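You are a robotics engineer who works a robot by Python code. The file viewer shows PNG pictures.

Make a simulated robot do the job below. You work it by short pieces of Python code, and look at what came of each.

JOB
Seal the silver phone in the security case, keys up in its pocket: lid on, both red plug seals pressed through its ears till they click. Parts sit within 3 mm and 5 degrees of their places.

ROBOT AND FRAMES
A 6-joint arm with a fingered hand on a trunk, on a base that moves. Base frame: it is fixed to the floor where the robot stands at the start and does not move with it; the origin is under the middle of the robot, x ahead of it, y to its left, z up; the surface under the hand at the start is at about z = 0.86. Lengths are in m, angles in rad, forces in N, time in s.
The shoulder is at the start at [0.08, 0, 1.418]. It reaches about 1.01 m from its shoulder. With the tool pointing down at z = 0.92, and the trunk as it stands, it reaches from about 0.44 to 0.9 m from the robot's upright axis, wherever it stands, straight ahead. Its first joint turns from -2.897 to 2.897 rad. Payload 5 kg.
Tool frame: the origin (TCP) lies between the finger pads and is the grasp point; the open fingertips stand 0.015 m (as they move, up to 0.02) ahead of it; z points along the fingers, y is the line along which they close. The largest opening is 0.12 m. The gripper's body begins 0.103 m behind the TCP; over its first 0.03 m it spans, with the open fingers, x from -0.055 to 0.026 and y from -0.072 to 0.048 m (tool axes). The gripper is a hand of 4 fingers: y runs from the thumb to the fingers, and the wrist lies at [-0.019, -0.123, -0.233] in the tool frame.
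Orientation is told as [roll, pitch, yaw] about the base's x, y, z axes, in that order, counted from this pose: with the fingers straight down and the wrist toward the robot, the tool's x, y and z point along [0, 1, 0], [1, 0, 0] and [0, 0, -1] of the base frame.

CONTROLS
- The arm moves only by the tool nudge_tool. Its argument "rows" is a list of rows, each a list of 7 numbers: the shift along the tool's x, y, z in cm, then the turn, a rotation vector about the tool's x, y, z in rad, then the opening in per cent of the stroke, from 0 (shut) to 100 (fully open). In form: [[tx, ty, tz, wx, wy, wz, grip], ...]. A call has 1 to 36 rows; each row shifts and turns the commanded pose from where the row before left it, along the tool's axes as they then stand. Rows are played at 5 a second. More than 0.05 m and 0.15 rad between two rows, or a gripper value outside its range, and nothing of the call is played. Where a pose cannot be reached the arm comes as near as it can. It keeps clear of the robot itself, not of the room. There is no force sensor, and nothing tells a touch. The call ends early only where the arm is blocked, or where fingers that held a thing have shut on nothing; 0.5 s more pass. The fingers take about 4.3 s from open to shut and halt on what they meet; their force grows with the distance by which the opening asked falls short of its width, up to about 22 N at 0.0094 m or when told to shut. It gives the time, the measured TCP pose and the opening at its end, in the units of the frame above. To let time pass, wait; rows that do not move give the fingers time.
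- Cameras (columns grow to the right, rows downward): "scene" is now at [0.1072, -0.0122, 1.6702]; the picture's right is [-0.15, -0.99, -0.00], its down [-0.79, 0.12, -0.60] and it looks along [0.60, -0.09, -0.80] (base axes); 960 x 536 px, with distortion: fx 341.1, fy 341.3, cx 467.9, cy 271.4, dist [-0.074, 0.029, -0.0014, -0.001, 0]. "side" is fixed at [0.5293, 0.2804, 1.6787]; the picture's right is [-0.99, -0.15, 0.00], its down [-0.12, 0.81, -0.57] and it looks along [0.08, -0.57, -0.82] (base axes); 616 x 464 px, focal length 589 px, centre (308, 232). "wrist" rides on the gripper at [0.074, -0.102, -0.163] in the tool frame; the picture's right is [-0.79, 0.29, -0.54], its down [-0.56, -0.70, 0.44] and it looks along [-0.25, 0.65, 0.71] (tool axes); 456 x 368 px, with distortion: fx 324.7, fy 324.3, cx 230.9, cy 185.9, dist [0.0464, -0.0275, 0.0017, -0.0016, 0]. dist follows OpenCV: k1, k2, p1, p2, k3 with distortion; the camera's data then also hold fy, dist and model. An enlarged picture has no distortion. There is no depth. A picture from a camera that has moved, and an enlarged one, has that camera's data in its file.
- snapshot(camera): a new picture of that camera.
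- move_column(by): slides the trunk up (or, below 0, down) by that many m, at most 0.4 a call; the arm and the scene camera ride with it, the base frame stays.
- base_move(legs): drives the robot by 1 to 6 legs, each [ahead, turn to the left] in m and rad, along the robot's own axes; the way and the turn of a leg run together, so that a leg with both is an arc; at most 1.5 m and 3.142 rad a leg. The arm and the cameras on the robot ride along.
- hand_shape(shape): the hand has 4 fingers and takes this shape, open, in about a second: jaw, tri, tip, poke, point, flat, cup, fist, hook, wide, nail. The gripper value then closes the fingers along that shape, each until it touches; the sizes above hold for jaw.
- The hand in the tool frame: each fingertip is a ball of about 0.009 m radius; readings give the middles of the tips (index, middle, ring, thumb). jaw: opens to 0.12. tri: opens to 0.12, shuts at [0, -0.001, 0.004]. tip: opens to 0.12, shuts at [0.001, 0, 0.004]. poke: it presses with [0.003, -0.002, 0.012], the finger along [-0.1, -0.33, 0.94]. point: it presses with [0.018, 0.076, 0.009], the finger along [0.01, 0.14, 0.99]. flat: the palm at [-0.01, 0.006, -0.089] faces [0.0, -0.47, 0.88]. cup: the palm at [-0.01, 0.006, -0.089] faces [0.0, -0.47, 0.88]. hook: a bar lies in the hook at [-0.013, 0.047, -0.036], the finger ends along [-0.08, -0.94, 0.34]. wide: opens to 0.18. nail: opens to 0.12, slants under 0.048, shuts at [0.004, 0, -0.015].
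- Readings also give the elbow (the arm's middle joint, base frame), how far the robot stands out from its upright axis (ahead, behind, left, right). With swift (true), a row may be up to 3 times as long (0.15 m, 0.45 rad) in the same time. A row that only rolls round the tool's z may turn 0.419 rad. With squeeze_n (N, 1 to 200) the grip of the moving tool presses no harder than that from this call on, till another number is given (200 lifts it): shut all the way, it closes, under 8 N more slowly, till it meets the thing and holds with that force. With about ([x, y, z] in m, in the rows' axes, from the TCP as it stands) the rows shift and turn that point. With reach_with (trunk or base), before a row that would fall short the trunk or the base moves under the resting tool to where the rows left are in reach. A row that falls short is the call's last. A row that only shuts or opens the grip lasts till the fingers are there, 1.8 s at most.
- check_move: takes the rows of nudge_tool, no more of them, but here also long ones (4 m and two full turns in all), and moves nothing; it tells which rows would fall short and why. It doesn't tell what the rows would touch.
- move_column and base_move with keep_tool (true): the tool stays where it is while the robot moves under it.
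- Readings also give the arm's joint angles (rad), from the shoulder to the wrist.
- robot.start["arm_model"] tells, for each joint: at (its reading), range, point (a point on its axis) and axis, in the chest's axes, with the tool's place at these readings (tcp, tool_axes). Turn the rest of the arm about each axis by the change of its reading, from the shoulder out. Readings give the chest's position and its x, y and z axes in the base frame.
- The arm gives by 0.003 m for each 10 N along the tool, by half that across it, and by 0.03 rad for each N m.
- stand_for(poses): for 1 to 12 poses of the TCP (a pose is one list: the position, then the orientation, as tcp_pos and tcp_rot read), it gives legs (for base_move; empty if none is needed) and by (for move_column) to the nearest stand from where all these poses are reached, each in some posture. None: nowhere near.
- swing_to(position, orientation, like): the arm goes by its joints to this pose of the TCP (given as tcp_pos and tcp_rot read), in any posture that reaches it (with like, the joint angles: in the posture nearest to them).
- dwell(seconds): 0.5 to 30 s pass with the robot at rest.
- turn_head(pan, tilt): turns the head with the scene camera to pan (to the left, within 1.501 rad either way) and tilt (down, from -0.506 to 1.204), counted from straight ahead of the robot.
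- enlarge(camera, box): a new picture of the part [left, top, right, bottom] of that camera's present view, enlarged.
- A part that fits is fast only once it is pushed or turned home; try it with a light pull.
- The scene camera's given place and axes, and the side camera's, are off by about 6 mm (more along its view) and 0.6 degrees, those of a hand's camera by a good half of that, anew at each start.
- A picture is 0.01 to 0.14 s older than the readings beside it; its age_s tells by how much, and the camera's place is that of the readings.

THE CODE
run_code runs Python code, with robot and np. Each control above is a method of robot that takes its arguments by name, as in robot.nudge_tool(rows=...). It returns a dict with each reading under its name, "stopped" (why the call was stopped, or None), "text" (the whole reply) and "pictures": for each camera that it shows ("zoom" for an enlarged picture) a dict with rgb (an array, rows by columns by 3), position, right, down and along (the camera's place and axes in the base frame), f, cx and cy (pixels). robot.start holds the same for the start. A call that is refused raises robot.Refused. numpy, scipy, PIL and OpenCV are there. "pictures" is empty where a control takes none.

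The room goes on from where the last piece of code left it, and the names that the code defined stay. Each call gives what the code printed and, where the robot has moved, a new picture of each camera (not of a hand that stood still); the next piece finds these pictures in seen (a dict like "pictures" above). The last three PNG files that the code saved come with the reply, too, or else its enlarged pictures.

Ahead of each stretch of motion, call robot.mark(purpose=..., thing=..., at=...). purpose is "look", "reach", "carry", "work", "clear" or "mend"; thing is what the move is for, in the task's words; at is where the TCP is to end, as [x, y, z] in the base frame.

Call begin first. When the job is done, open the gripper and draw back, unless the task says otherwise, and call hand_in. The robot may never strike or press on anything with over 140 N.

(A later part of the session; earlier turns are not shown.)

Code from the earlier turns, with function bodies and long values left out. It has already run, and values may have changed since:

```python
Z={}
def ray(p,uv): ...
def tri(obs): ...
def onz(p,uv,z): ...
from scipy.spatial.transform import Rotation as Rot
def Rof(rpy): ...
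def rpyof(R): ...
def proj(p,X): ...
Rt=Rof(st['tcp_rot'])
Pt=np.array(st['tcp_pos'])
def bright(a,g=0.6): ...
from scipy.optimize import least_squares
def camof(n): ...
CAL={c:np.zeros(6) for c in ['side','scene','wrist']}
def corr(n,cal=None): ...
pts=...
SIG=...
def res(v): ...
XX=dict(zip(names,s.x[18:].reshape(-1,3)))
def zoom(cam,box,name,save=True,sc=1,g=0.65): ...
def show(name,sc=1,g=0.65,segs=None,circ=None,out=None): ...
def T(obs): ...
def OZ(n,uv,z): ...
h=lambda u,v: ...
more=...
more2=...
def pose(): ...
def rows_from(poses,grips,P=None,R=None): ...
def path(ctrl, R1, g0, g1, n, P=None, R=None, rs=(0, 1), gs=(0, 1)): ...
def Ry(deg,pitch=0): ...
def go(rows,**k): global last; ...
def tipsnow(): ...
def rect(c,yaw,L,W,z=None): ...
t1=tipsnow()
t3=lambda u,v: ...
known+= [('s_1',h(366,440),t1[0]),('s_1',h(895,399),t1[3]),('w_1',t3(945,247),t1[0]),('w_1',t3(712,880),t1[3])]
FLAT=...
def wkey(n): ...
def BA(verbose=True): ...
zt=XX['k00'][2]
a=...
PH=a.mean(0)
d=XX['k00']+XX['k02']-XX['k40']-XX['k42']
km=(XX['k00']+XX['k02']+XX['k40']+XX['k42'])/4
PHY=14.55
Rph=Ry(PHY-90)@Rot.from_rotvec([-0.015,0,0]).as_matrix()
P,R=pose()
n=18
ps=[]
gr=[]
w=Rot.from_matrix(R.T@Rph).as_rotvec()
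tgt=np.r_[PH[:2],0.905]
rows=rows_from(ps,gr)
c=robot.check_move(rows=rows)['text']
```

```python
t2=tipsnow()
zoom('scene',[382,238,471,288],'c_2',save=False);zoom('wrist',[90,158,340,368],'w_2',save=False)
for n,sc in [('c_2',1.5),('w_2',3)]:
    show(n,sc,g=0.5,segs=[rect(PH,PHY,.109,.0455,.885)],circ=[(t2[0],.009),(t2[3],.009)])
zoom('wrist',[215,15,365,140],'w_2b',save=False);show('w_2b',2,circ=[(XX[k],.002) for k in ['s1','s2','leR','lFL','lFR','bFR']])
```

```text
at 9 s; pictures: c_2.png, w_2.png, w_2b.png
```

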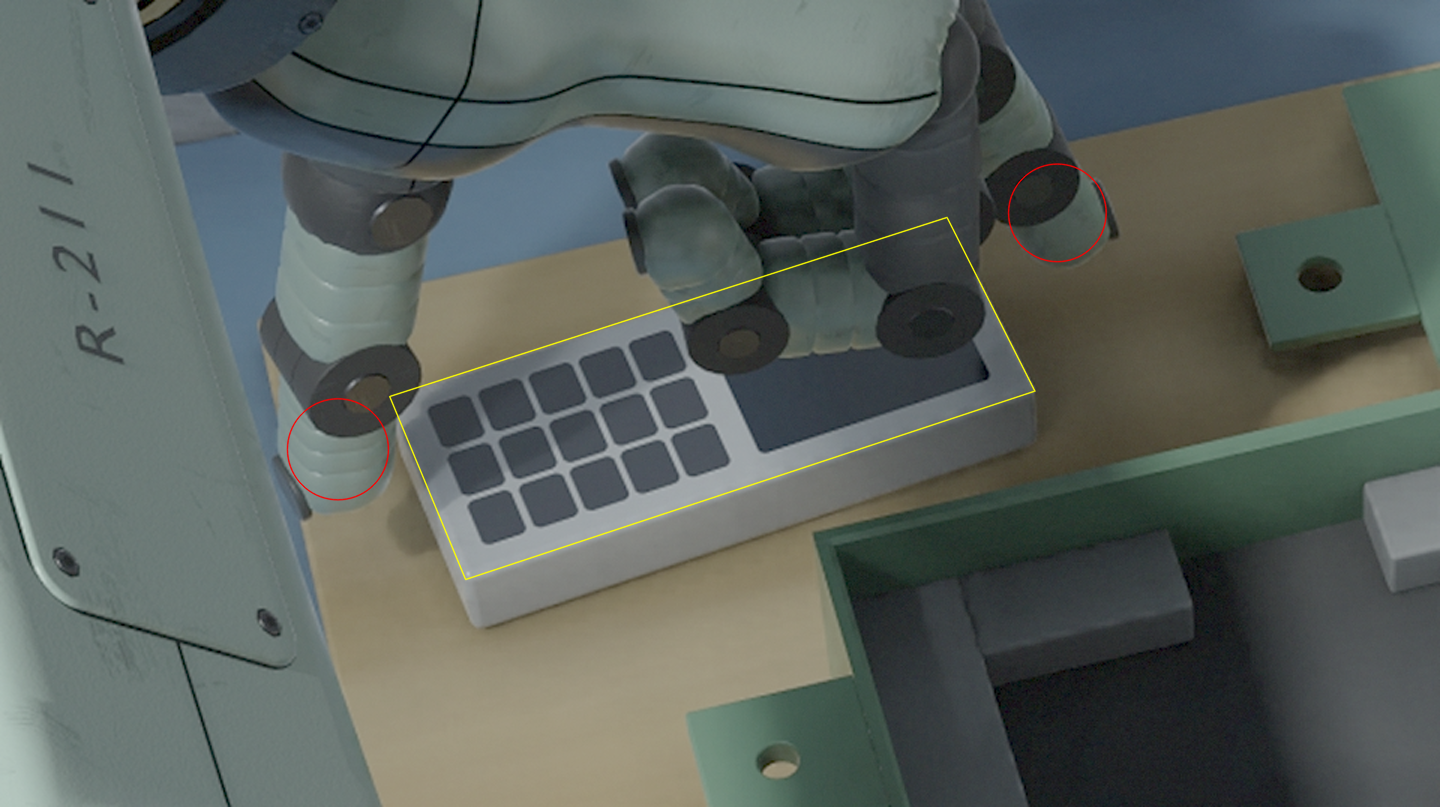

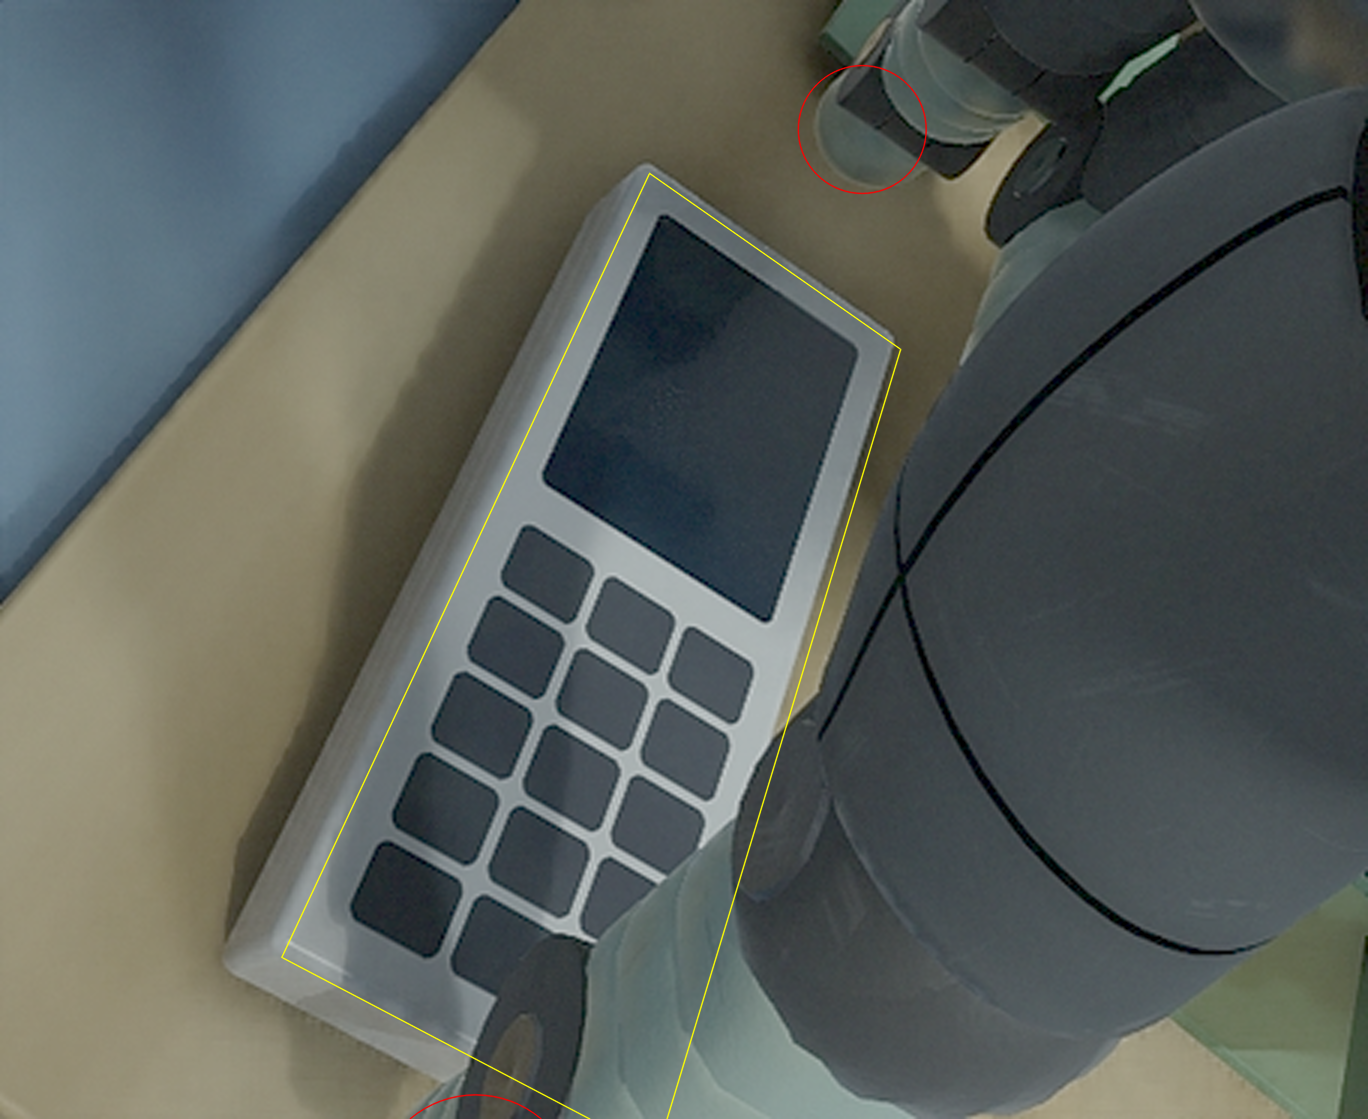

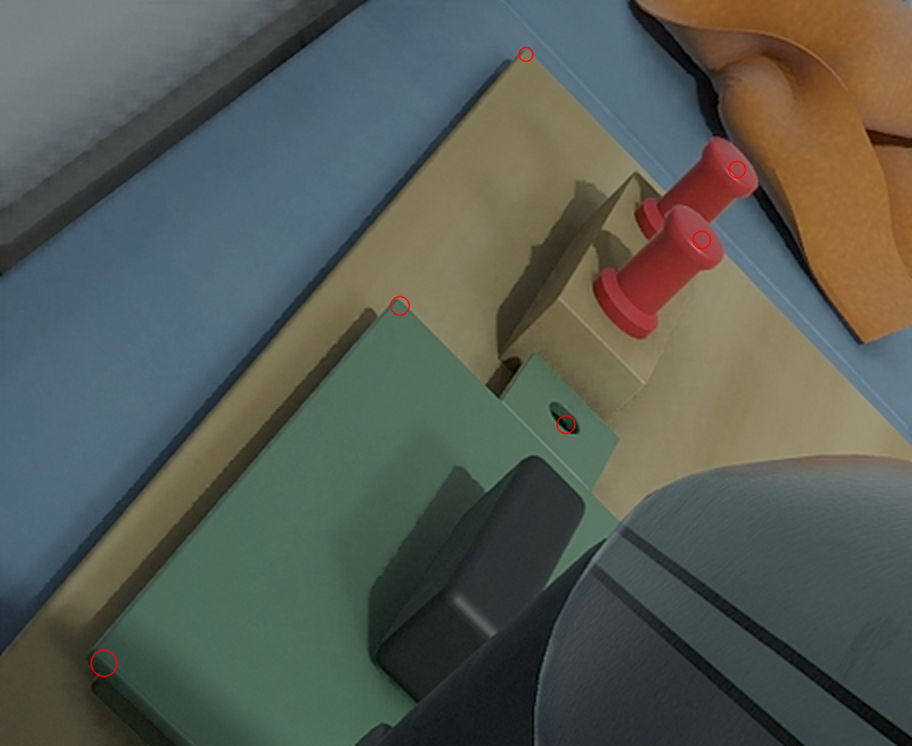

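```python
pts['k00'].append(('w_2',t3(406.5,899.5)));pts['k40'].append(('w_2',t3(547.5,573.5)));pts['k42'].append(('w_2',t3(710.5,675)))
pts['leR'].append(('w_2b',h(564.5,418)));pts['lFR'].append(('w_2b',h(397,299)));pts['lFL'].append(('w_2b',h(97,650)));pts['bFR'].append(('w_2b',h(525,50)))
pts['s1'].append(('w_2b',h(699,235)));pts['s2'].append(('w_2b',h(735,165)))
f15=lambda u,v:(u/1.5,v/1.5)
known+=[('c_2',f15(1062,216),t2[0]),('c_2',f15(337,459),t2[3]),('w_2',t3(876,126),t2[0])]
BA()
def phone_est():
    d=XX['k00']+XX['k02']-XX['k40']-XX['k42'];y=np.degrees(np.arctan2(-d[0],d[1]))
    km=(XX['k00']+XX['k02']+XX['k40']+XX['k42'])/4
    return km-Rot.from_euler('z',y,degrees=True).apply([0,0.0258,0]),y
PH,PHY=phone_est();print(PH,PHY)
print(Rot.from_euler('z',-PHY,degrees=True).apply(t2-PH))
print(T(more['phBotNL']),T(more['flFR']))
```

```text
44.35332147912308 232
side [ 0.0019 -0.0014  0.007   0.0024  0.0076 -0.0066]
scene [ 0.0092 -0.0008  0.001  -0.001   0.004  -0.0015]
wrist [ 0.0021 -0.0003  0.0035  0.0035 -0.001  -0.0058]
[[ 0.     -0.0001 -0.0001  0.      0.0001  0.0003]
 [ 0.0004 -0.0003  0.0001  0.0005  0.0005 -0.0001]
 [ 0.0001  0.0004  0.     -0.0003 -0.0001 -0.0005]]
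ceL [ 0.6388 -0.005   0.9185] [0.0005 0.0005 0.0008]
ceR [ 0.6634 -0.1949  0.9185] [0.0005 0.0005 0.0008]
leL [ 0.762  -0.1147  0.8788] [0.0005 0.0005 0.0008]
leR [ 0.7821 -0.3052  0.879 ] [0.0007 0.0007 0.0008]
s1 [ 0.7908 -0.3427  0.9128] [0.0007 0.0007 0.0008]
s2 [ 0.797  -0.3923  0.9128] [0.0008 0.0008 0.0008]
bFL [0.7901 0.0839 0.8687] [0.0006 0.0005 0.001 ]
cA [ 0.6855 -0.0155  0.9187] [0.0005 0.0005 0.0008]
cB [ 0.7058 -0.1733  0.9186] [0.0005 0.0005 0.0008]
cC [ 0.6175 -0.185   0.9188] [0.0006 0.0005 0.0008]
cD [ 0.5968 -0.0266  0.9189] [0.0007 0.0005 0.0008]
lFL [ 0.8078 -0.1267  0.8788] [0.0005 0.0005 0.0008]
lFR [ 0.8246 -0.284   0.8789] [0.0007 0.0007 0.0008]
lNR [ 0.7357 -0.2937  0.8788] [0.0007 0.0007 0.0008]
lNL [ 0.7195 -0.1362  0.8788] [0.0005 0.0006 0.0008]
k00 [0.7461 0.0469 0.8856] [0.0004 0.0004 0.0008]
k02 [0.7229 0.0409 0.8855] [0.0004 0.0004 0.0008]
k40 [0.7558 0.0094 0.8856] [0.0004 0.0004 0.0008]
k42 [0.7326 0.0033 0.8855] [0.0004 0.0004 0.0008]
pkFL [ 0.6676 -0.0419  0.9008] [0.0005 0.0004 0.0008]
pkFR [ 0.6824 -0.1521  0.9008] [0.0005 0.0005 0.0008]
pkNR [ 0.6345 -0.1583  0.9007] [0.0005 0.0005 0.0008]
pkNL [ 0.6203 -0.0479  0.9008] [0.0005 0.0005 0.0008]
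bFR [ 0.8619 -0.469   0.8687] [0.0011 0.0011 0.001 ]
[0.7458 0.0001 0.8855] 14.564317051805489
[[ 0.0011 -0.0688  0.0162]
 [-0.0107  0.0034  0.0733]
 [-0.0316  0.0076  0.083 ]
 [ 0.0008  0.0689  0.0154]]
(array([0.7106, 0.0472, 0.8692]), [0.2, 0.2]) (array([ 0.6776, -0.115 ,  0.891 ]), [0.1, 0.1])
at 9 s; pictures: none, as the robot has not moved
```

```python
P,R=pose()
tgt=P+np.array([-0.0009,-0.0002,-0.0212])
rows=path([tgt],R,100,100,4)
go(rows+[[0,0,0,0,0,0,75]],squeeze_n=10)
t3_=tipsnow();print(Rot.from_euler('z',-PHY,degrees=True).apply(t3_-PH))
zoom('scene',[382,238,471,288],'c_3',save=False);zoom('wrist',[90,158,340,368],'w_3',save=False)
for n,sc in [('c_3',1.5),('w_3',3)]:
    show(n,sc,g=0.5,segs=[rect(PH,PHY,.109,.0455,.885)],circ=[(t3_[0],.009),(t3_[3],.009)])
```

```text
t: 11.0
tcp_pos: [0.747, 0.0001, 0.8823]
tcp_rot: [-0.003, -0.015, -1.319]
width: 0.1022
shape: tip
fingertips: [[0.0001, 0.0635, 0.0052], [-0.0121, -0.0041, -0.0641], [-0.0332, -0.0085, -0.0718], [0.0002, -0.0625, 0.0034]]
joint angles: [-0.188, 0.677, 0.0, 0.974, -0.66, -1.597, 1.47]
elbow: [0.3597, 0.0541, 1.1224]
joints allow a turn about the tool's z of: [0.349, -2.793]
trunk travel left (down, up): [-0.698, 0.142]
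robot x, y, heading: [-0.0051, 0.0004, -0.001]
stands out: [0.805, 0.296, 0.338, 0.338]
chest position: [0.0009, 0.0012, 1.4186]
chest axes: [[1.0, 0.0, -0.0003], [0.0, 1.0, 0.0], [0.0003, 0.0, 1.0]]
head pan, tilt: [-0.155, 0.922]
[[ 0.0011 -0.0639 -0.0075]
 [-0.0108  0.0048  0.0608]
 [-0.0318  0.0093  0.0685]
 [ 0.0015  0.0621 -0.0076]]
at 11 s; pictures: scene, wrist, side, c_3.png, w_3.png
```

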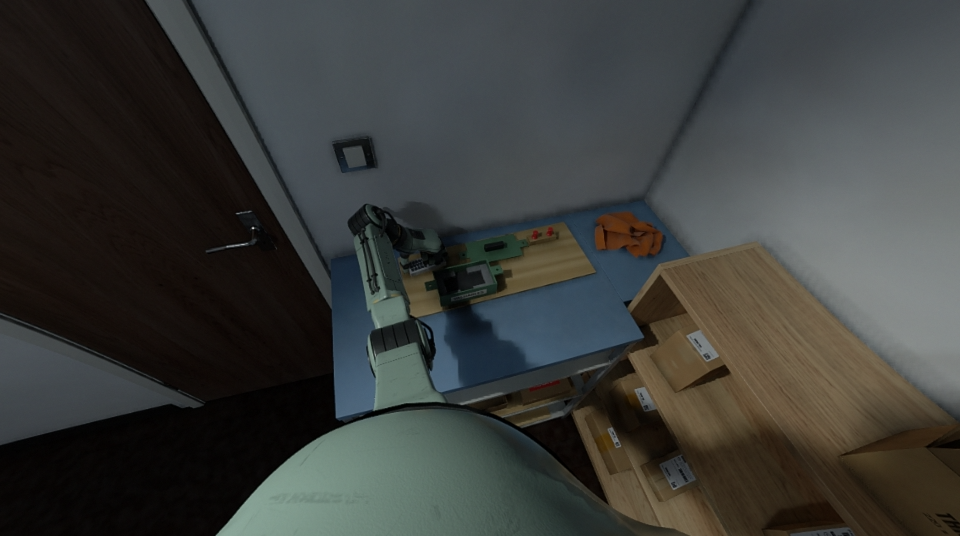

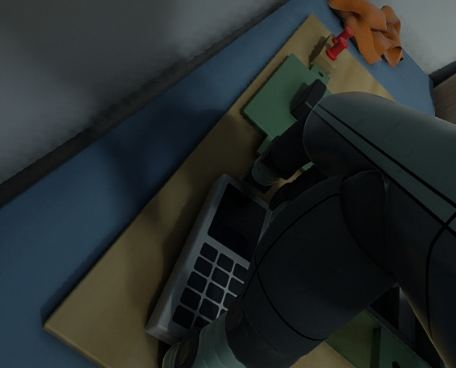

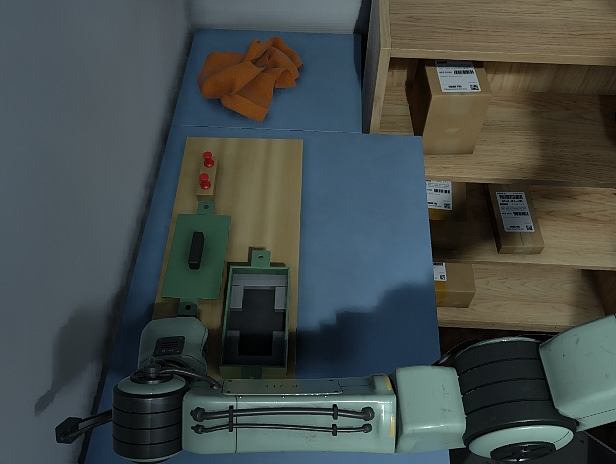

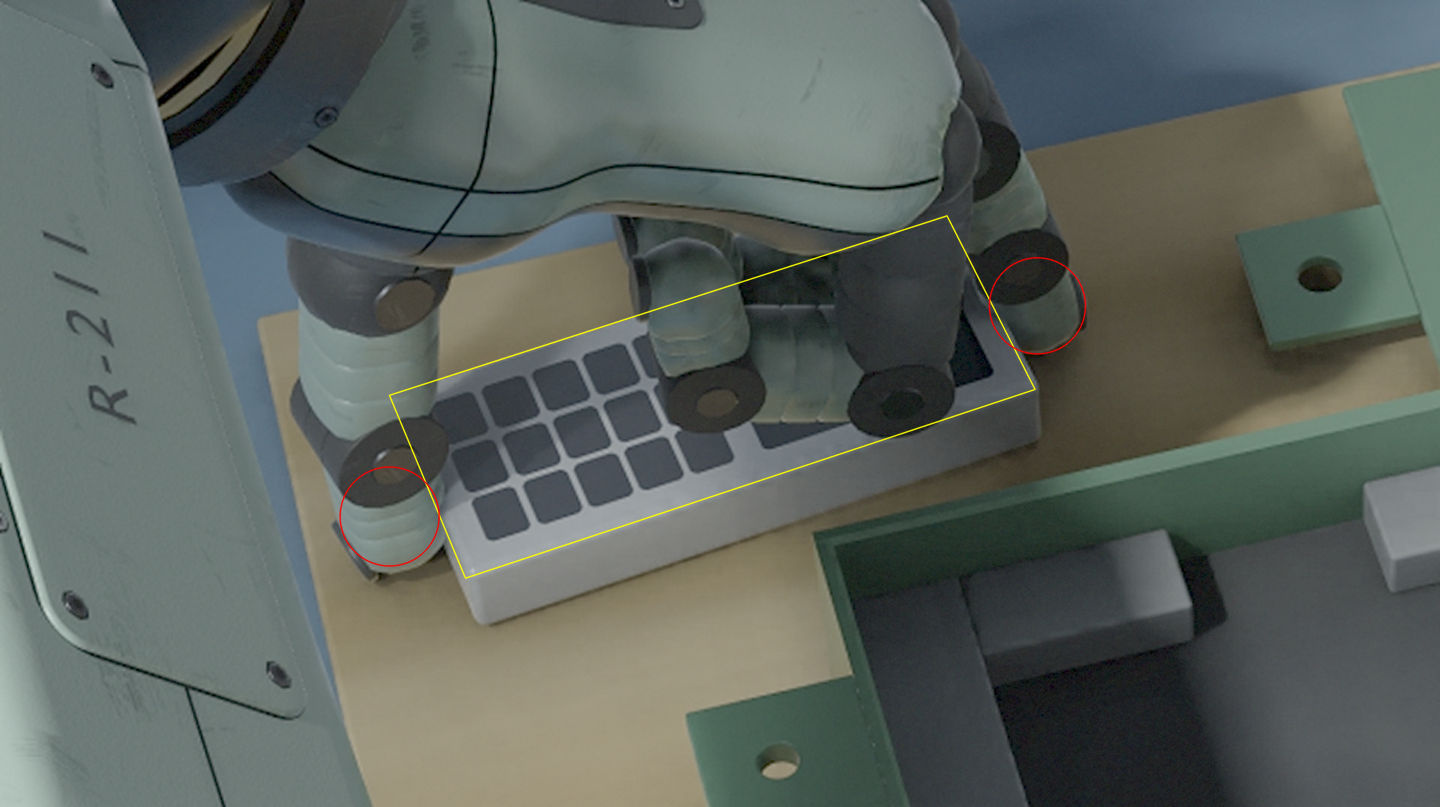

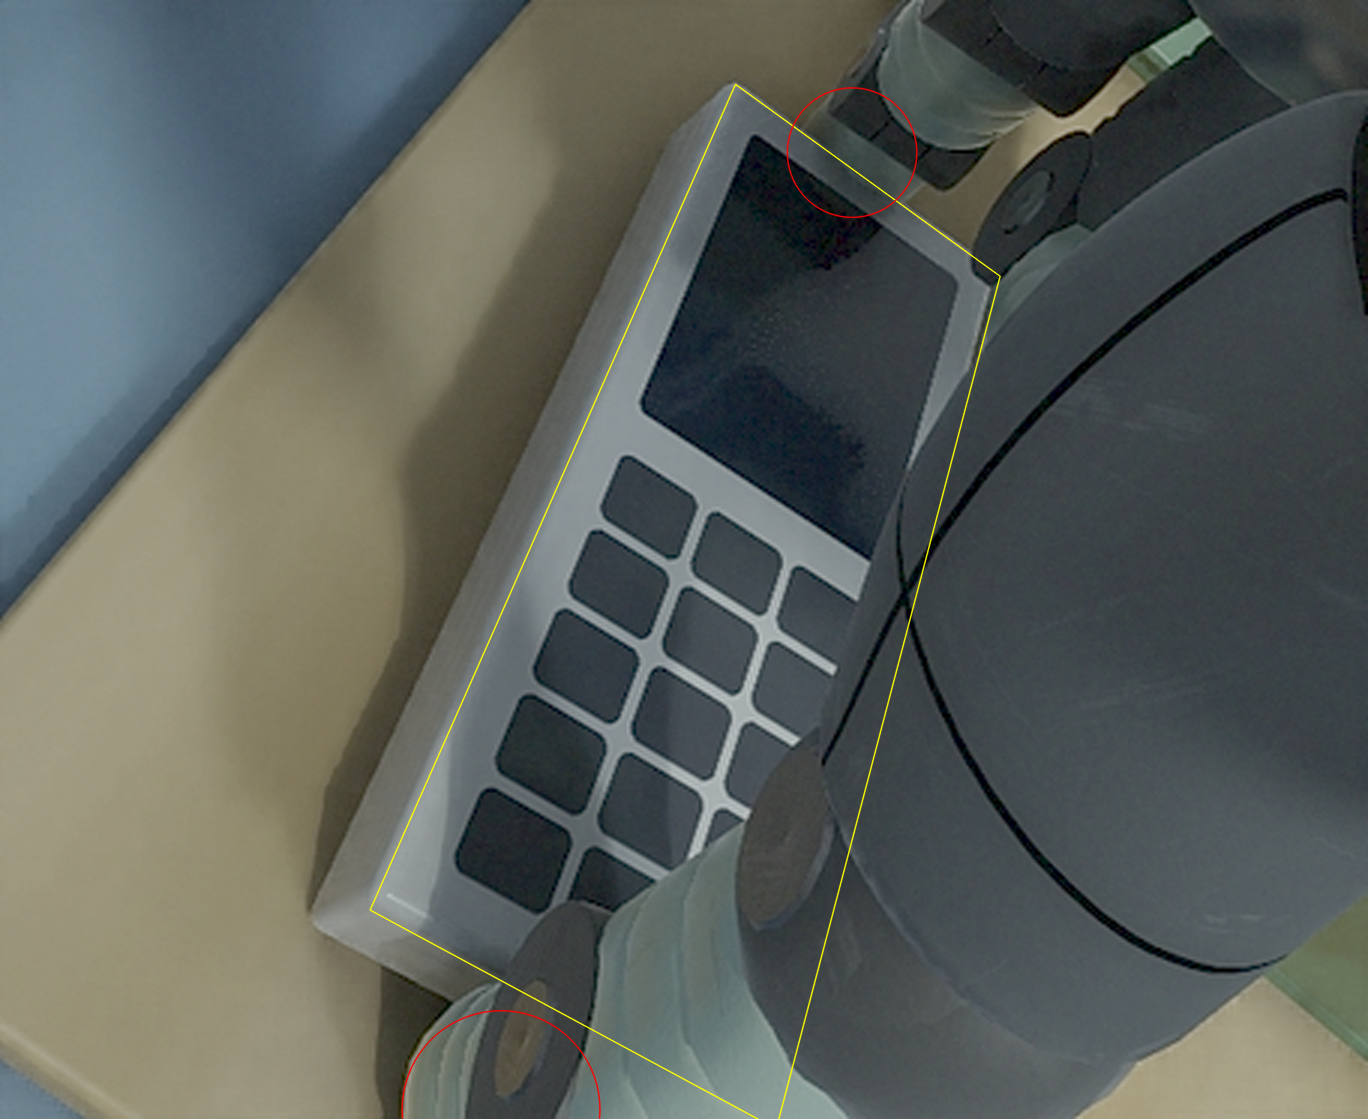

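```python
robot.mark(purpose='reach',thing='silver phone',at=[0.746,0.0,0.886])
P,R=pose()
d=R.T@np.array([-0.001,0,0.0038])*100
go([[0,0,0,0,0,0,95],[*map(float,d),0,0,0,95],[0,0,0,0,0,0,95],[0,0,0,0,0,0,75]],squeeze_n=10)
t4=tipsnow();print(Rot.from_euler('z',-PHY,degrees=True).apply(t4-PH))
zoom('scene',[382,238,471,288],'c_4',save=False);zoom('wrist',[90,158,340,368],'w_4',save=False)
for n,sc in [('c_4',1.5),('w_4',2)]:
    show(n,sc,g=0.5,segs=[rect(PH,PHY,.109,.0455,.885)],circ=[(t4[0],.009),(t4[3],.009)])
```

```text
t: 14.1
tcp_pos: [0.7455, 0.0008, 0.8863]
tcp_rot: [-0.003, -0.016, -1.319]
width: 0.1089
shape: tip
fingertips: [[0.0001, 0.0635, 0.0052], [-0.0122, -0.0046, -0.0624], [-0.0329, -0.0085, -0.0712], [0.0001, -0.0627, 0.0034]]
joint angles: [-0.19, 0.674, 0.0, 0.993, -0.661, -1.609, 1.461]
elbow: [0.3613, 0.0548, 1.1241]
joints allow a turn about the tool's z of: [0.349, -2.793]
trunk travel left (down, up): [-0.698, 0.142]
robot x, y, heading: [-0.0051, 0.0004, -0.001]
stands out: [0.804, 0.296, 0.338, 0.338]
chest position: [0.0006, 0.0013, 1.4187]
chest axes: [[1.0, 0.0, 0.0], [0.0, 1.0, -0.0001], [0.0, 0.0001, 1.0]]
head pan, tilt: [-0.155, 0.922]
[[-0.0002 -0.0629 -0.0034]
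 [-0.0121  0.0063  0.0631]
 [-0.0328  0.0104  0.0719]
 [ 0.0001  0.0634 -0.0036]]
at 14 s; pictures: scene, wrist, side, c_4.png, w_4.png
```

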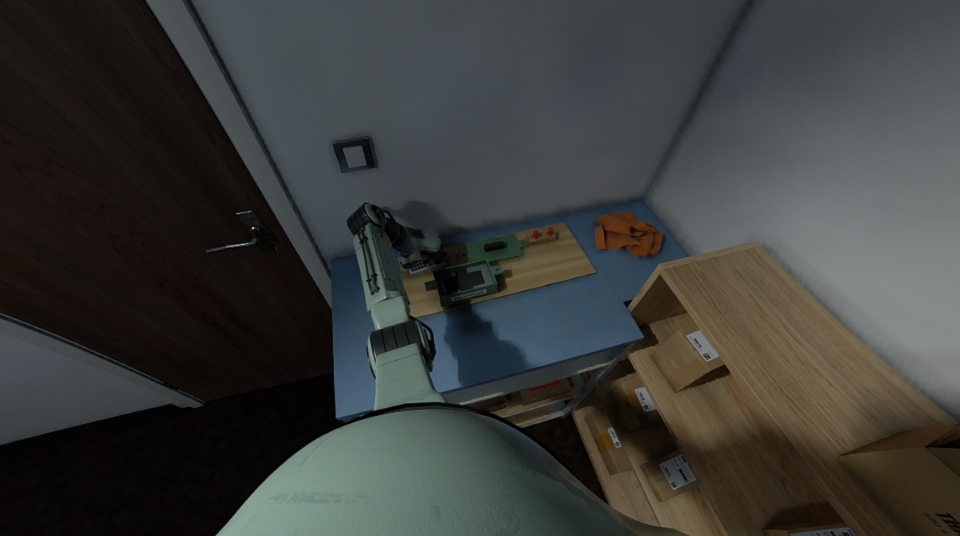

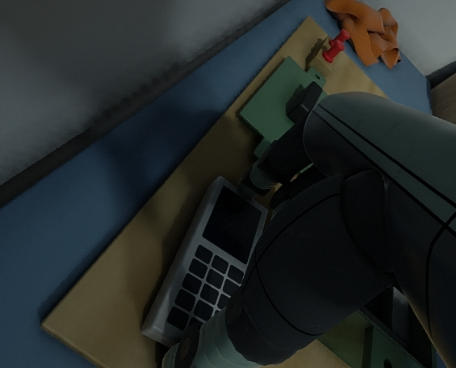

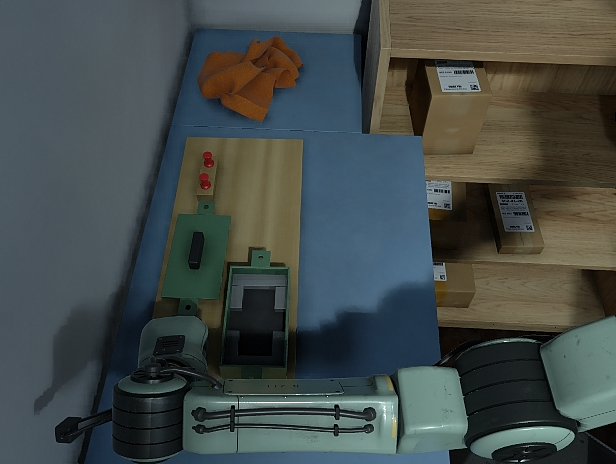

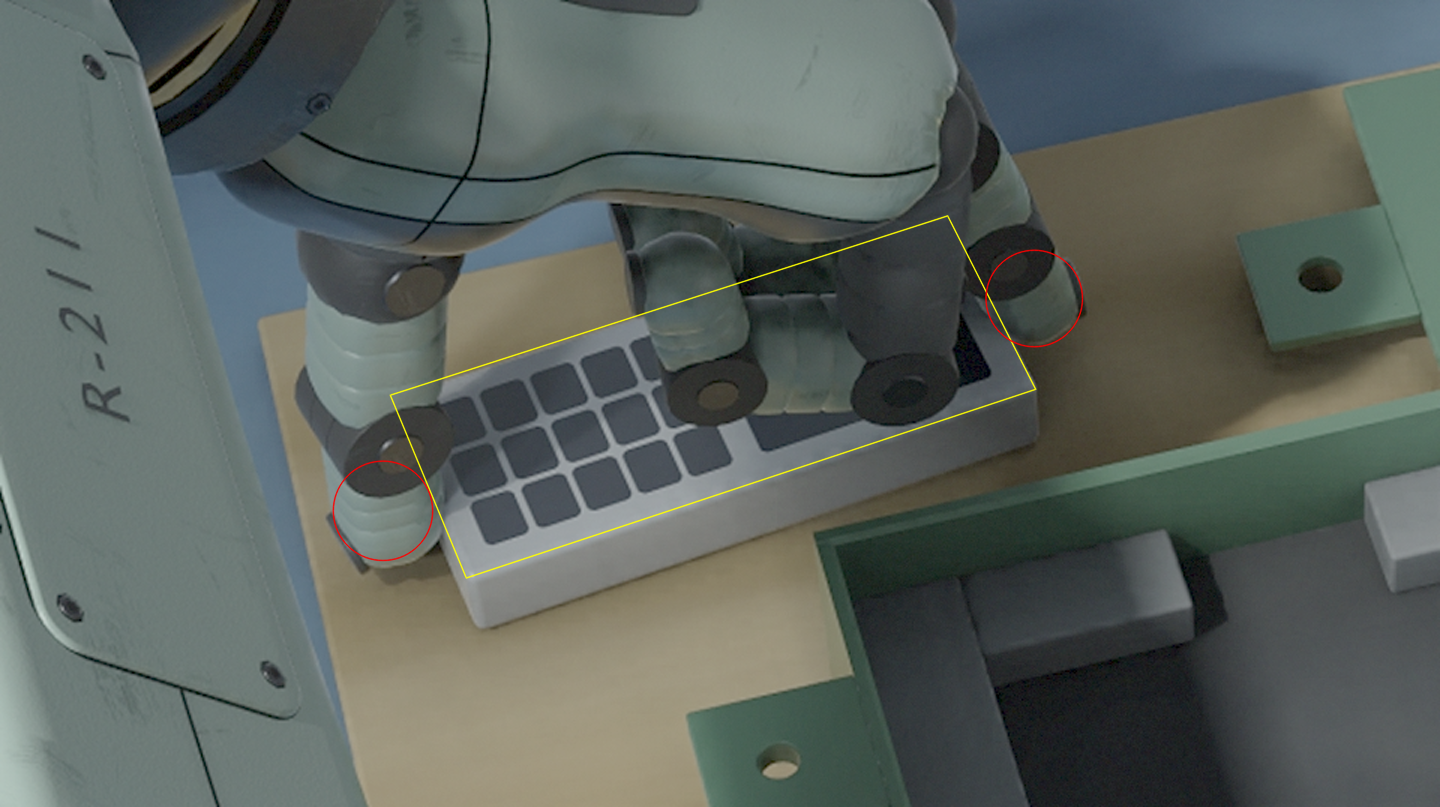

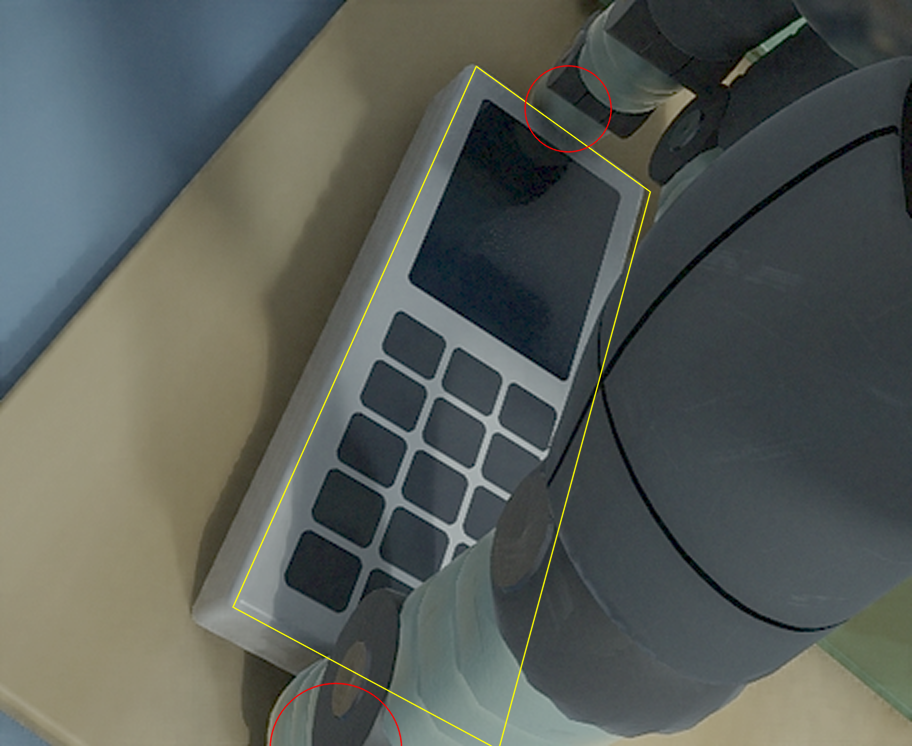

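```python
a=np.array([XX[k] for k in ['pkFR','pkNR','pkNL','pkFL']]);PK=a.mean(0)
d=XX['ceL']-XX['ceR'];CY=np.degrees(np.arctan2(-d[0],d[1]));print(PK,CY,(XX['ceL']+XX['ceR'])/2)
def Rz(d): return Rot.from_euler('z',d,degrees=True).as_matrix()
P,R=pose();Pg,Rg=P.copy(),R.copy()
R1=Rz(CY-PHY)@R
tgt=np.r_[PK[:2],0.917+0.0165]+Rz(CY-PHY)@(P-PH)
rows=path([P+[0,0,0.07],P+[0,0,0.14],tgt+[0,0,0.07],tgt+[0,0,0.03],tgt],R1,75,75,18,rs=(0.2,0.85))
def trace(rows):
    p,r=pose();o=[]
    for w in rows:
        p=p+r@np.array(w[:3])/100;r=r@Rot.from_rotvec(w[3:6]).as_matrix();o.append(p)
    return np.array(o)
print(trace(rows));c=robot.check_move(rows=rows)['text'];print(c)
if c.startswith('every'):
    robot.mark(purpose='carry',thing='silver phone',at=[float(tgt[0]),float(tgt[1]),0.914])
    go(rows)
    zoom('scene',[415,250,513,305],'c_5',save=False);zoom('wrist',[90,138,360,368],'w_5',save=False);zoom('side',[200,240,320,330],'s_5',save=False)
    for n,sc in [('c_5',1.5),('w_5',3),('s_5',2)]:
        show(n,sc,g=0.5)
```

```text
[ 0.6512 -0.1     0.9008] 7.365850101020794 [ 0.6511 -0.0999  0.9185]
[[ 0.7455  0.0008  0.8882]
 [ 0.7455  0.0008  0.8937]
 [ 0.7454  0.0007  0.9027]
 [ 0.745   0.0003  0.9149]
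 [ 0.7438 -0.001   0.9299]
 [ 0.7409 -0.0041  0.9468]
 [ 0.735  -0.0104  0.9641]
 [ 0.7252 -0.0207  0.9788]
 [ 0.7122 -0.0345  0.9882]
 [ 0.6978 -0.0497  0.9915]
 [ 0.6837 -0.0646  0.9896]
 [ 0.6712 -0.0779  0.9833]
 [ 0.6613 -0.0884  0.9737]
 [ 0.6548 -0.0953  0.962 ]
 [ 0.6519 -0.0984  0.9506]
 [ 0.6511 -0.0993  0.9416]
 [ 0.651  -0.0994  0.9361]
 [ 0.651  -0.0994  0.9343]]
every row is in reach
fingertips at the last pose, as now bent (base frame): [[0.658, -0.163, 0.931], [0.637, -0.096, 0.997], [0.616, -0.096, 1.006], [0.642, -0.039, 0.93]]
t: 18.0
tcp_pos: [0.6491, -0.1012, 0.9338]
tcp_rot: [-0.001, -0.018, -1.441]
width: 0.1089
shape: tip
fingertips: [[0.0001, 0.0635, 0.0052], [-0.0125, -0.0025, -0.0691], [-0.0336, -0.0055, -0.0777], [0.0001, -0.0627, 0.0034]]
joint angles: [-0.04, 0.438, 0.0, 1.541, -0.689, -1.838, 1.244]
elbow: [0.2847, 0.0073, 1.0656]
joints allow a turn about the tool's z of: [0.349, -3.142]
trunk travel left (down, up): [-0.698, 0.142]
robot x, y, heading: [-0.0051, 0.0004, -0.001]
stands out: [0.725, 0.296, 0.338, 0.338]
chest position: [0.0009, 0.0012, 1.4187]
chest axes: [[1.0, 0.0, -0.0002], [0.0, 1.0, 0.0], [0.0002, 0.0, 1.0]]
head pan, tilt: [-0.155, 0.922]
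at 18 s; pictures: scene, wrist, side, c_5.png, w_5.png, s_5.png
```

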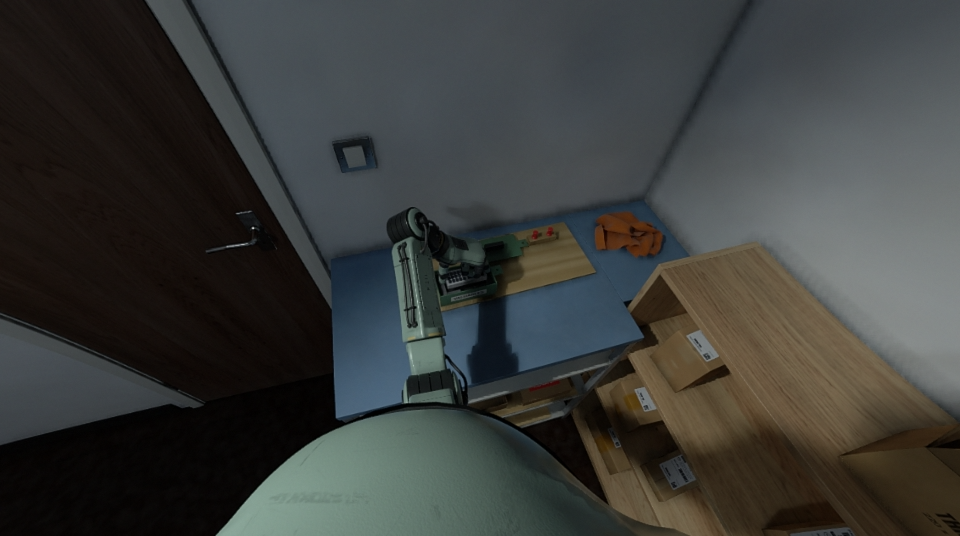

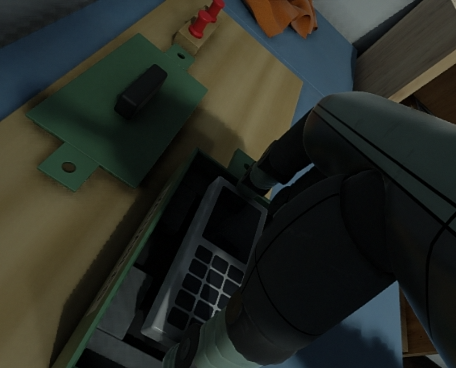

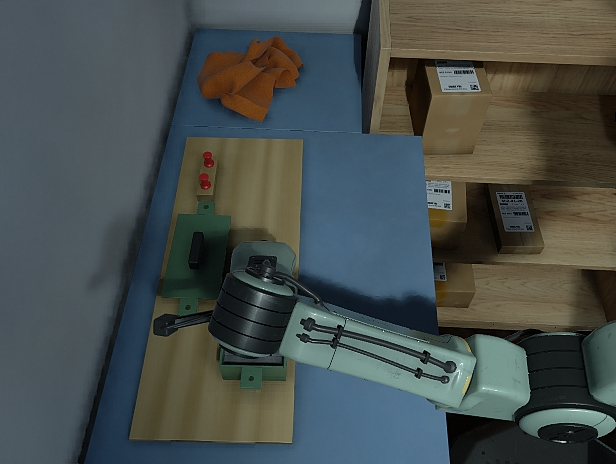

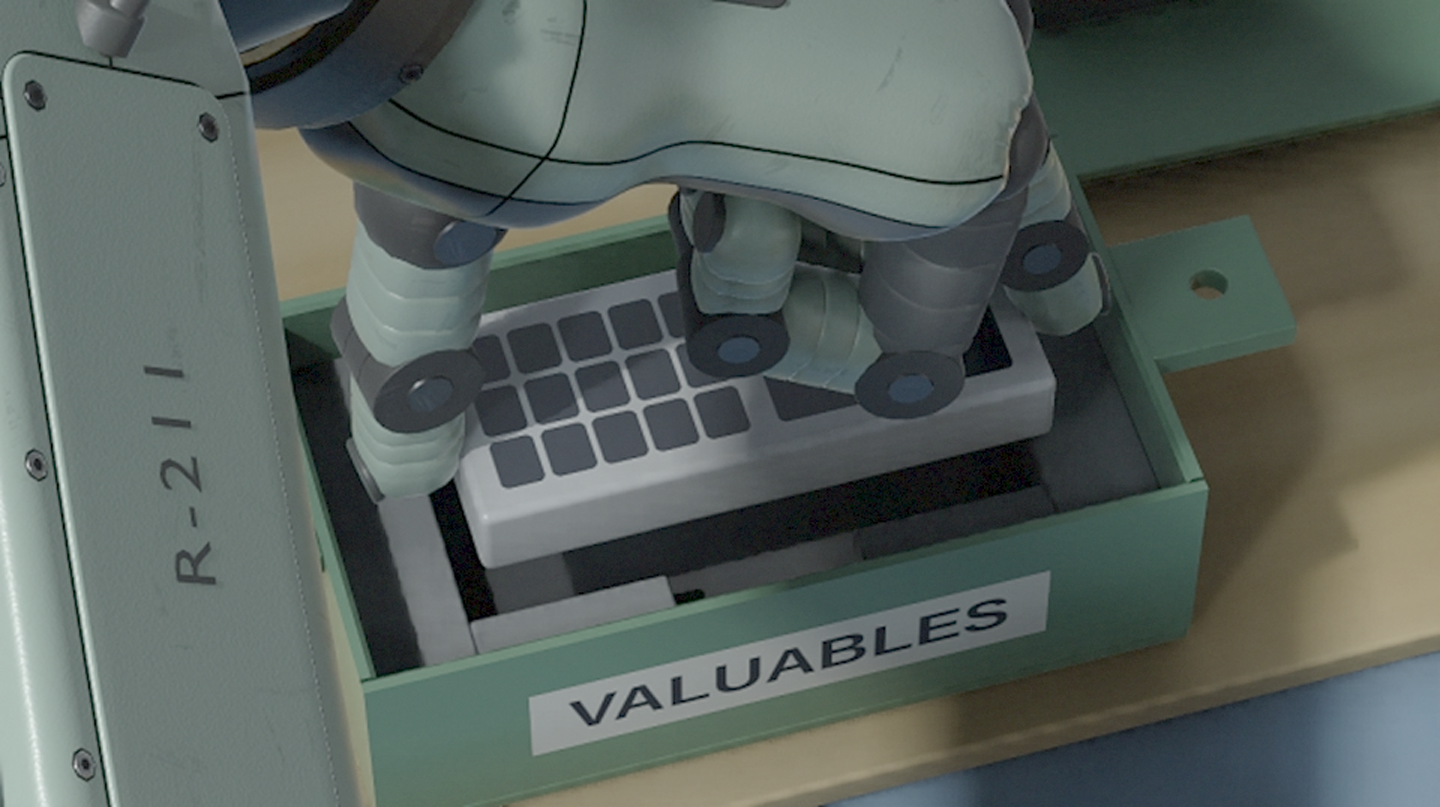

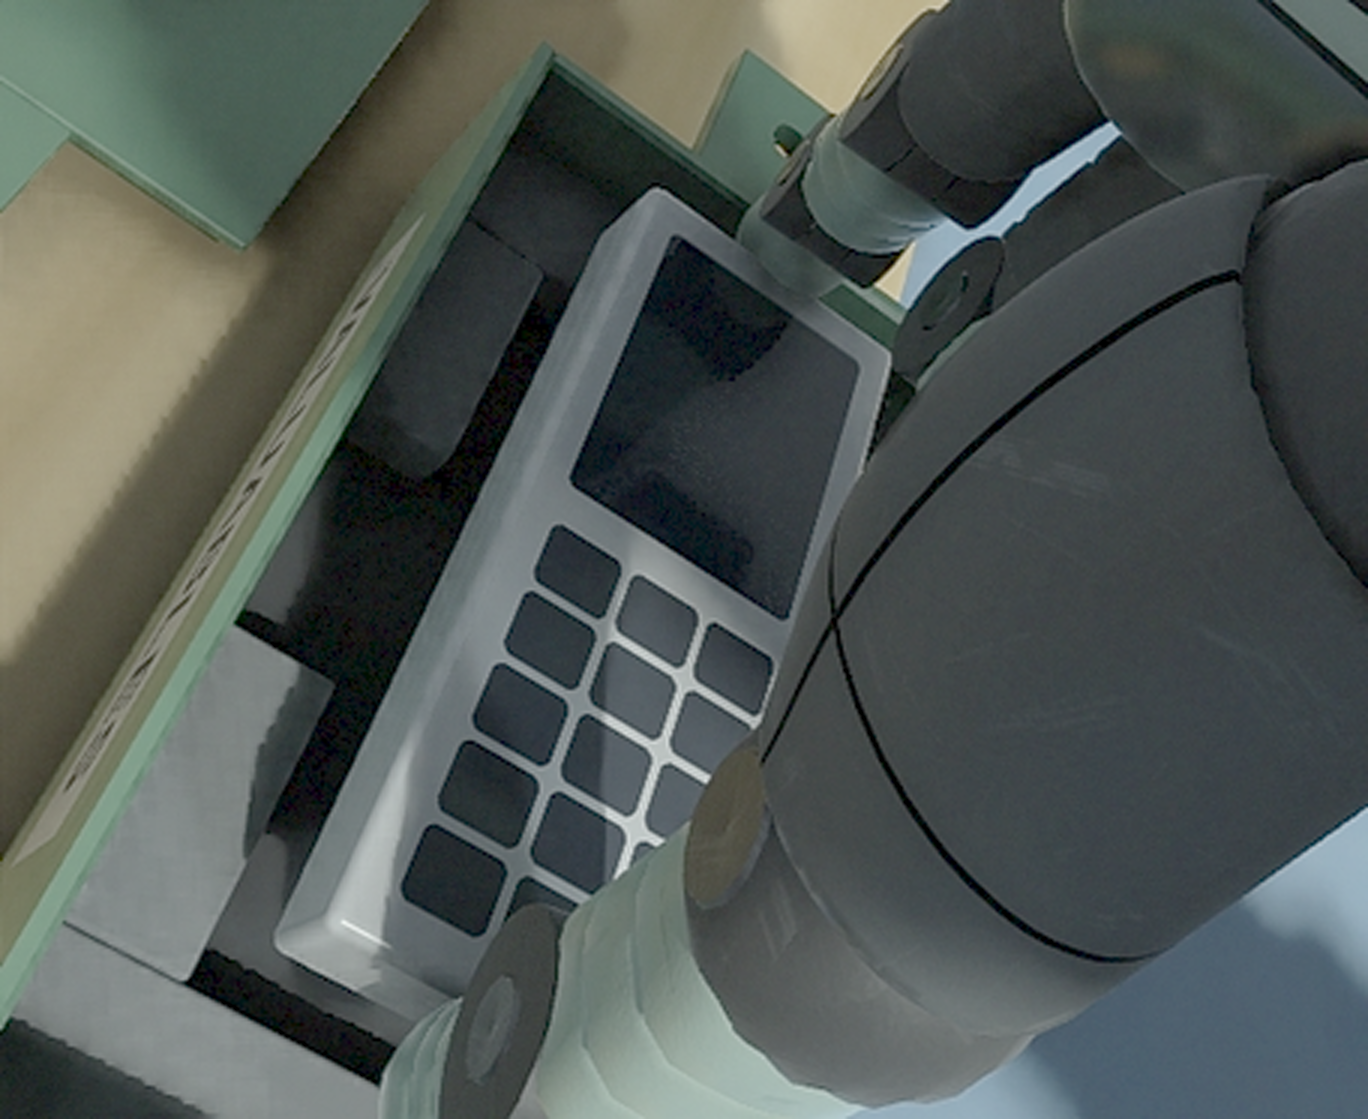

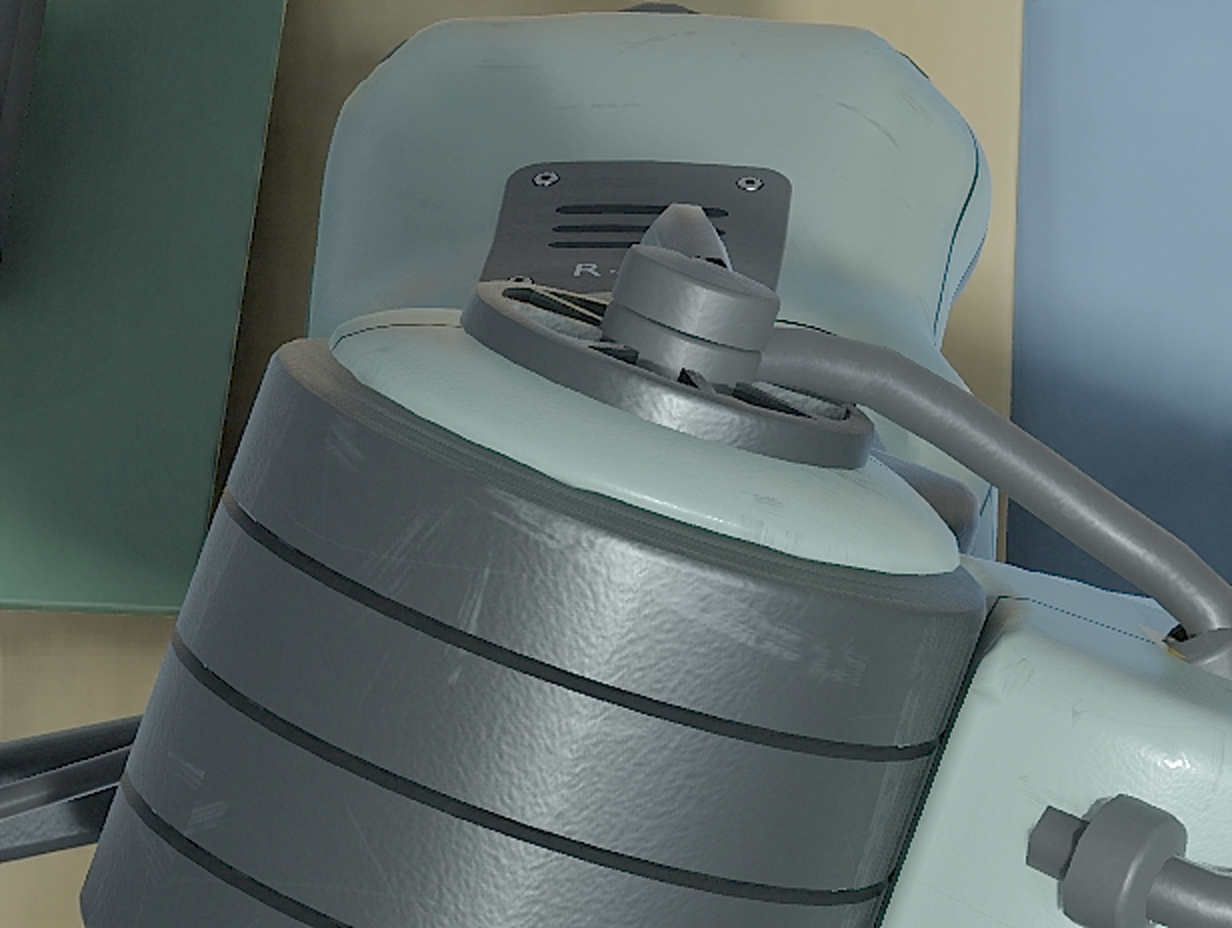

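```python
zoom('wrist',[10,0,250,200],'w_5b',save=False);show('w_5b',3,circ=[(XX[k],.002) for k in ['s1','s2','leR','leL','lFL','lFR','lNL','lNR']])
Mph={k:Rz(-PHY)@(XX[k]-PH) for k in ['k00','k02','k40','k42']}
for k in ['scF','scN']: Mph[k]=Rz(-PHY)@(T(more[k])[0]-PH);Mph[k][2]=0
def key(i,j): return (Mph['k00']*(1-i/4)+Mph['k40']*i/4)*(1-j/2)+(Mph['k02']*(1-i/4)+Mph['k42']*i/4)*j/2
def fitpose(obs,static,p0,yaw0,tiltsig=0.05):
    def res(v):
        Rm=Rz(yaw0)@Rot.from_rotvec(v[3:6]).as_matrix();r=[v[6:]/np.r_[[.0005]*3,[.001]*3],v[3:5]/tiltsig]
        cal=dict(CAL);cal['wrist']=CAL['wrist']+v[6:]
        for n,uv,m in obs:r.append((proj(corr(n,cal),v[:3]+Rm@m)[0][0]-uv)/0.8)
        for n,uv,X in static:r.append((proj(corr(n,cal),X)[0][0]-uv)/0.8)
        return np.concatenate(r)
    s=least_squares(res,np.r_[p0,np.zeros(9)],x_scale=0.001,loss='soft_l1',f_scale=2)
    print('cost',round(s.cost,1),'pos',s.x[:3],'rot deg',np.degrees(s.x[3:6]),'woff',s.x[6:]);print(np.round(s.fun[8:],1))
    return s.x
obs=[('w_5',t3(454,880),key(0,0)),('w_5',t3(578,571),key(4,0)),('w_5',t3(656.5,621),key(4,1)),('w_5',t3(606,765),key(2,1)),('w_5',t3(674,232),Mph['scF']),('w_5',t3(862,363),Mph['scN']),
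('c_5',f15(517,461.5),key(0,2)),('c_5',f15(722,412),key(4,2)),('c_5',f15(635,325),key(3,0)),('c_5',f15(534,349),key(1,0)),('c_5',f15(1014,366),Mph['scN'])]
stat=[('w_5',t3(546,42),XX['cB']),('w_5',t3(187,983),XX['pkFL']),('w_5',t3(543,270),XX['pkFR']),('w_5',t3(245,245),XX['lNL']),('c_5',f15(1208.5,284),XX['ceR']),('c_5',f15(471,622),XX['pkNL'])]
v=fitpose(obs,stat,np.r_[PK[:2],0.933],CY);print('offset',v[:3]-PK)
```

```text
cost 7.7 pos [ 0.6506 -0.1026  0.9318] rot deg [0.0225 0.9738 0.4859] woff [ 0.001  -0.0006  0.      0.0005  0.0006 -0.0003]
[-0.2  0.2 -0.2 -0.1  0.4 -0.4  0.2 -0.  -0.6 -0.7  0.3  0.3 -0.2  0.1 -0.1  0.1  0.  -0.  -0.   0.  -0.   0.2 -0.6 -0.9  0.7  0.4 -0.3  0.9  1.1
 -0.4 -1.  -0.7 -1.7 -0.7]
offset [-0.0006 -0.0026  0.031 ]
at 18 s; pictures: w_5b.png
```

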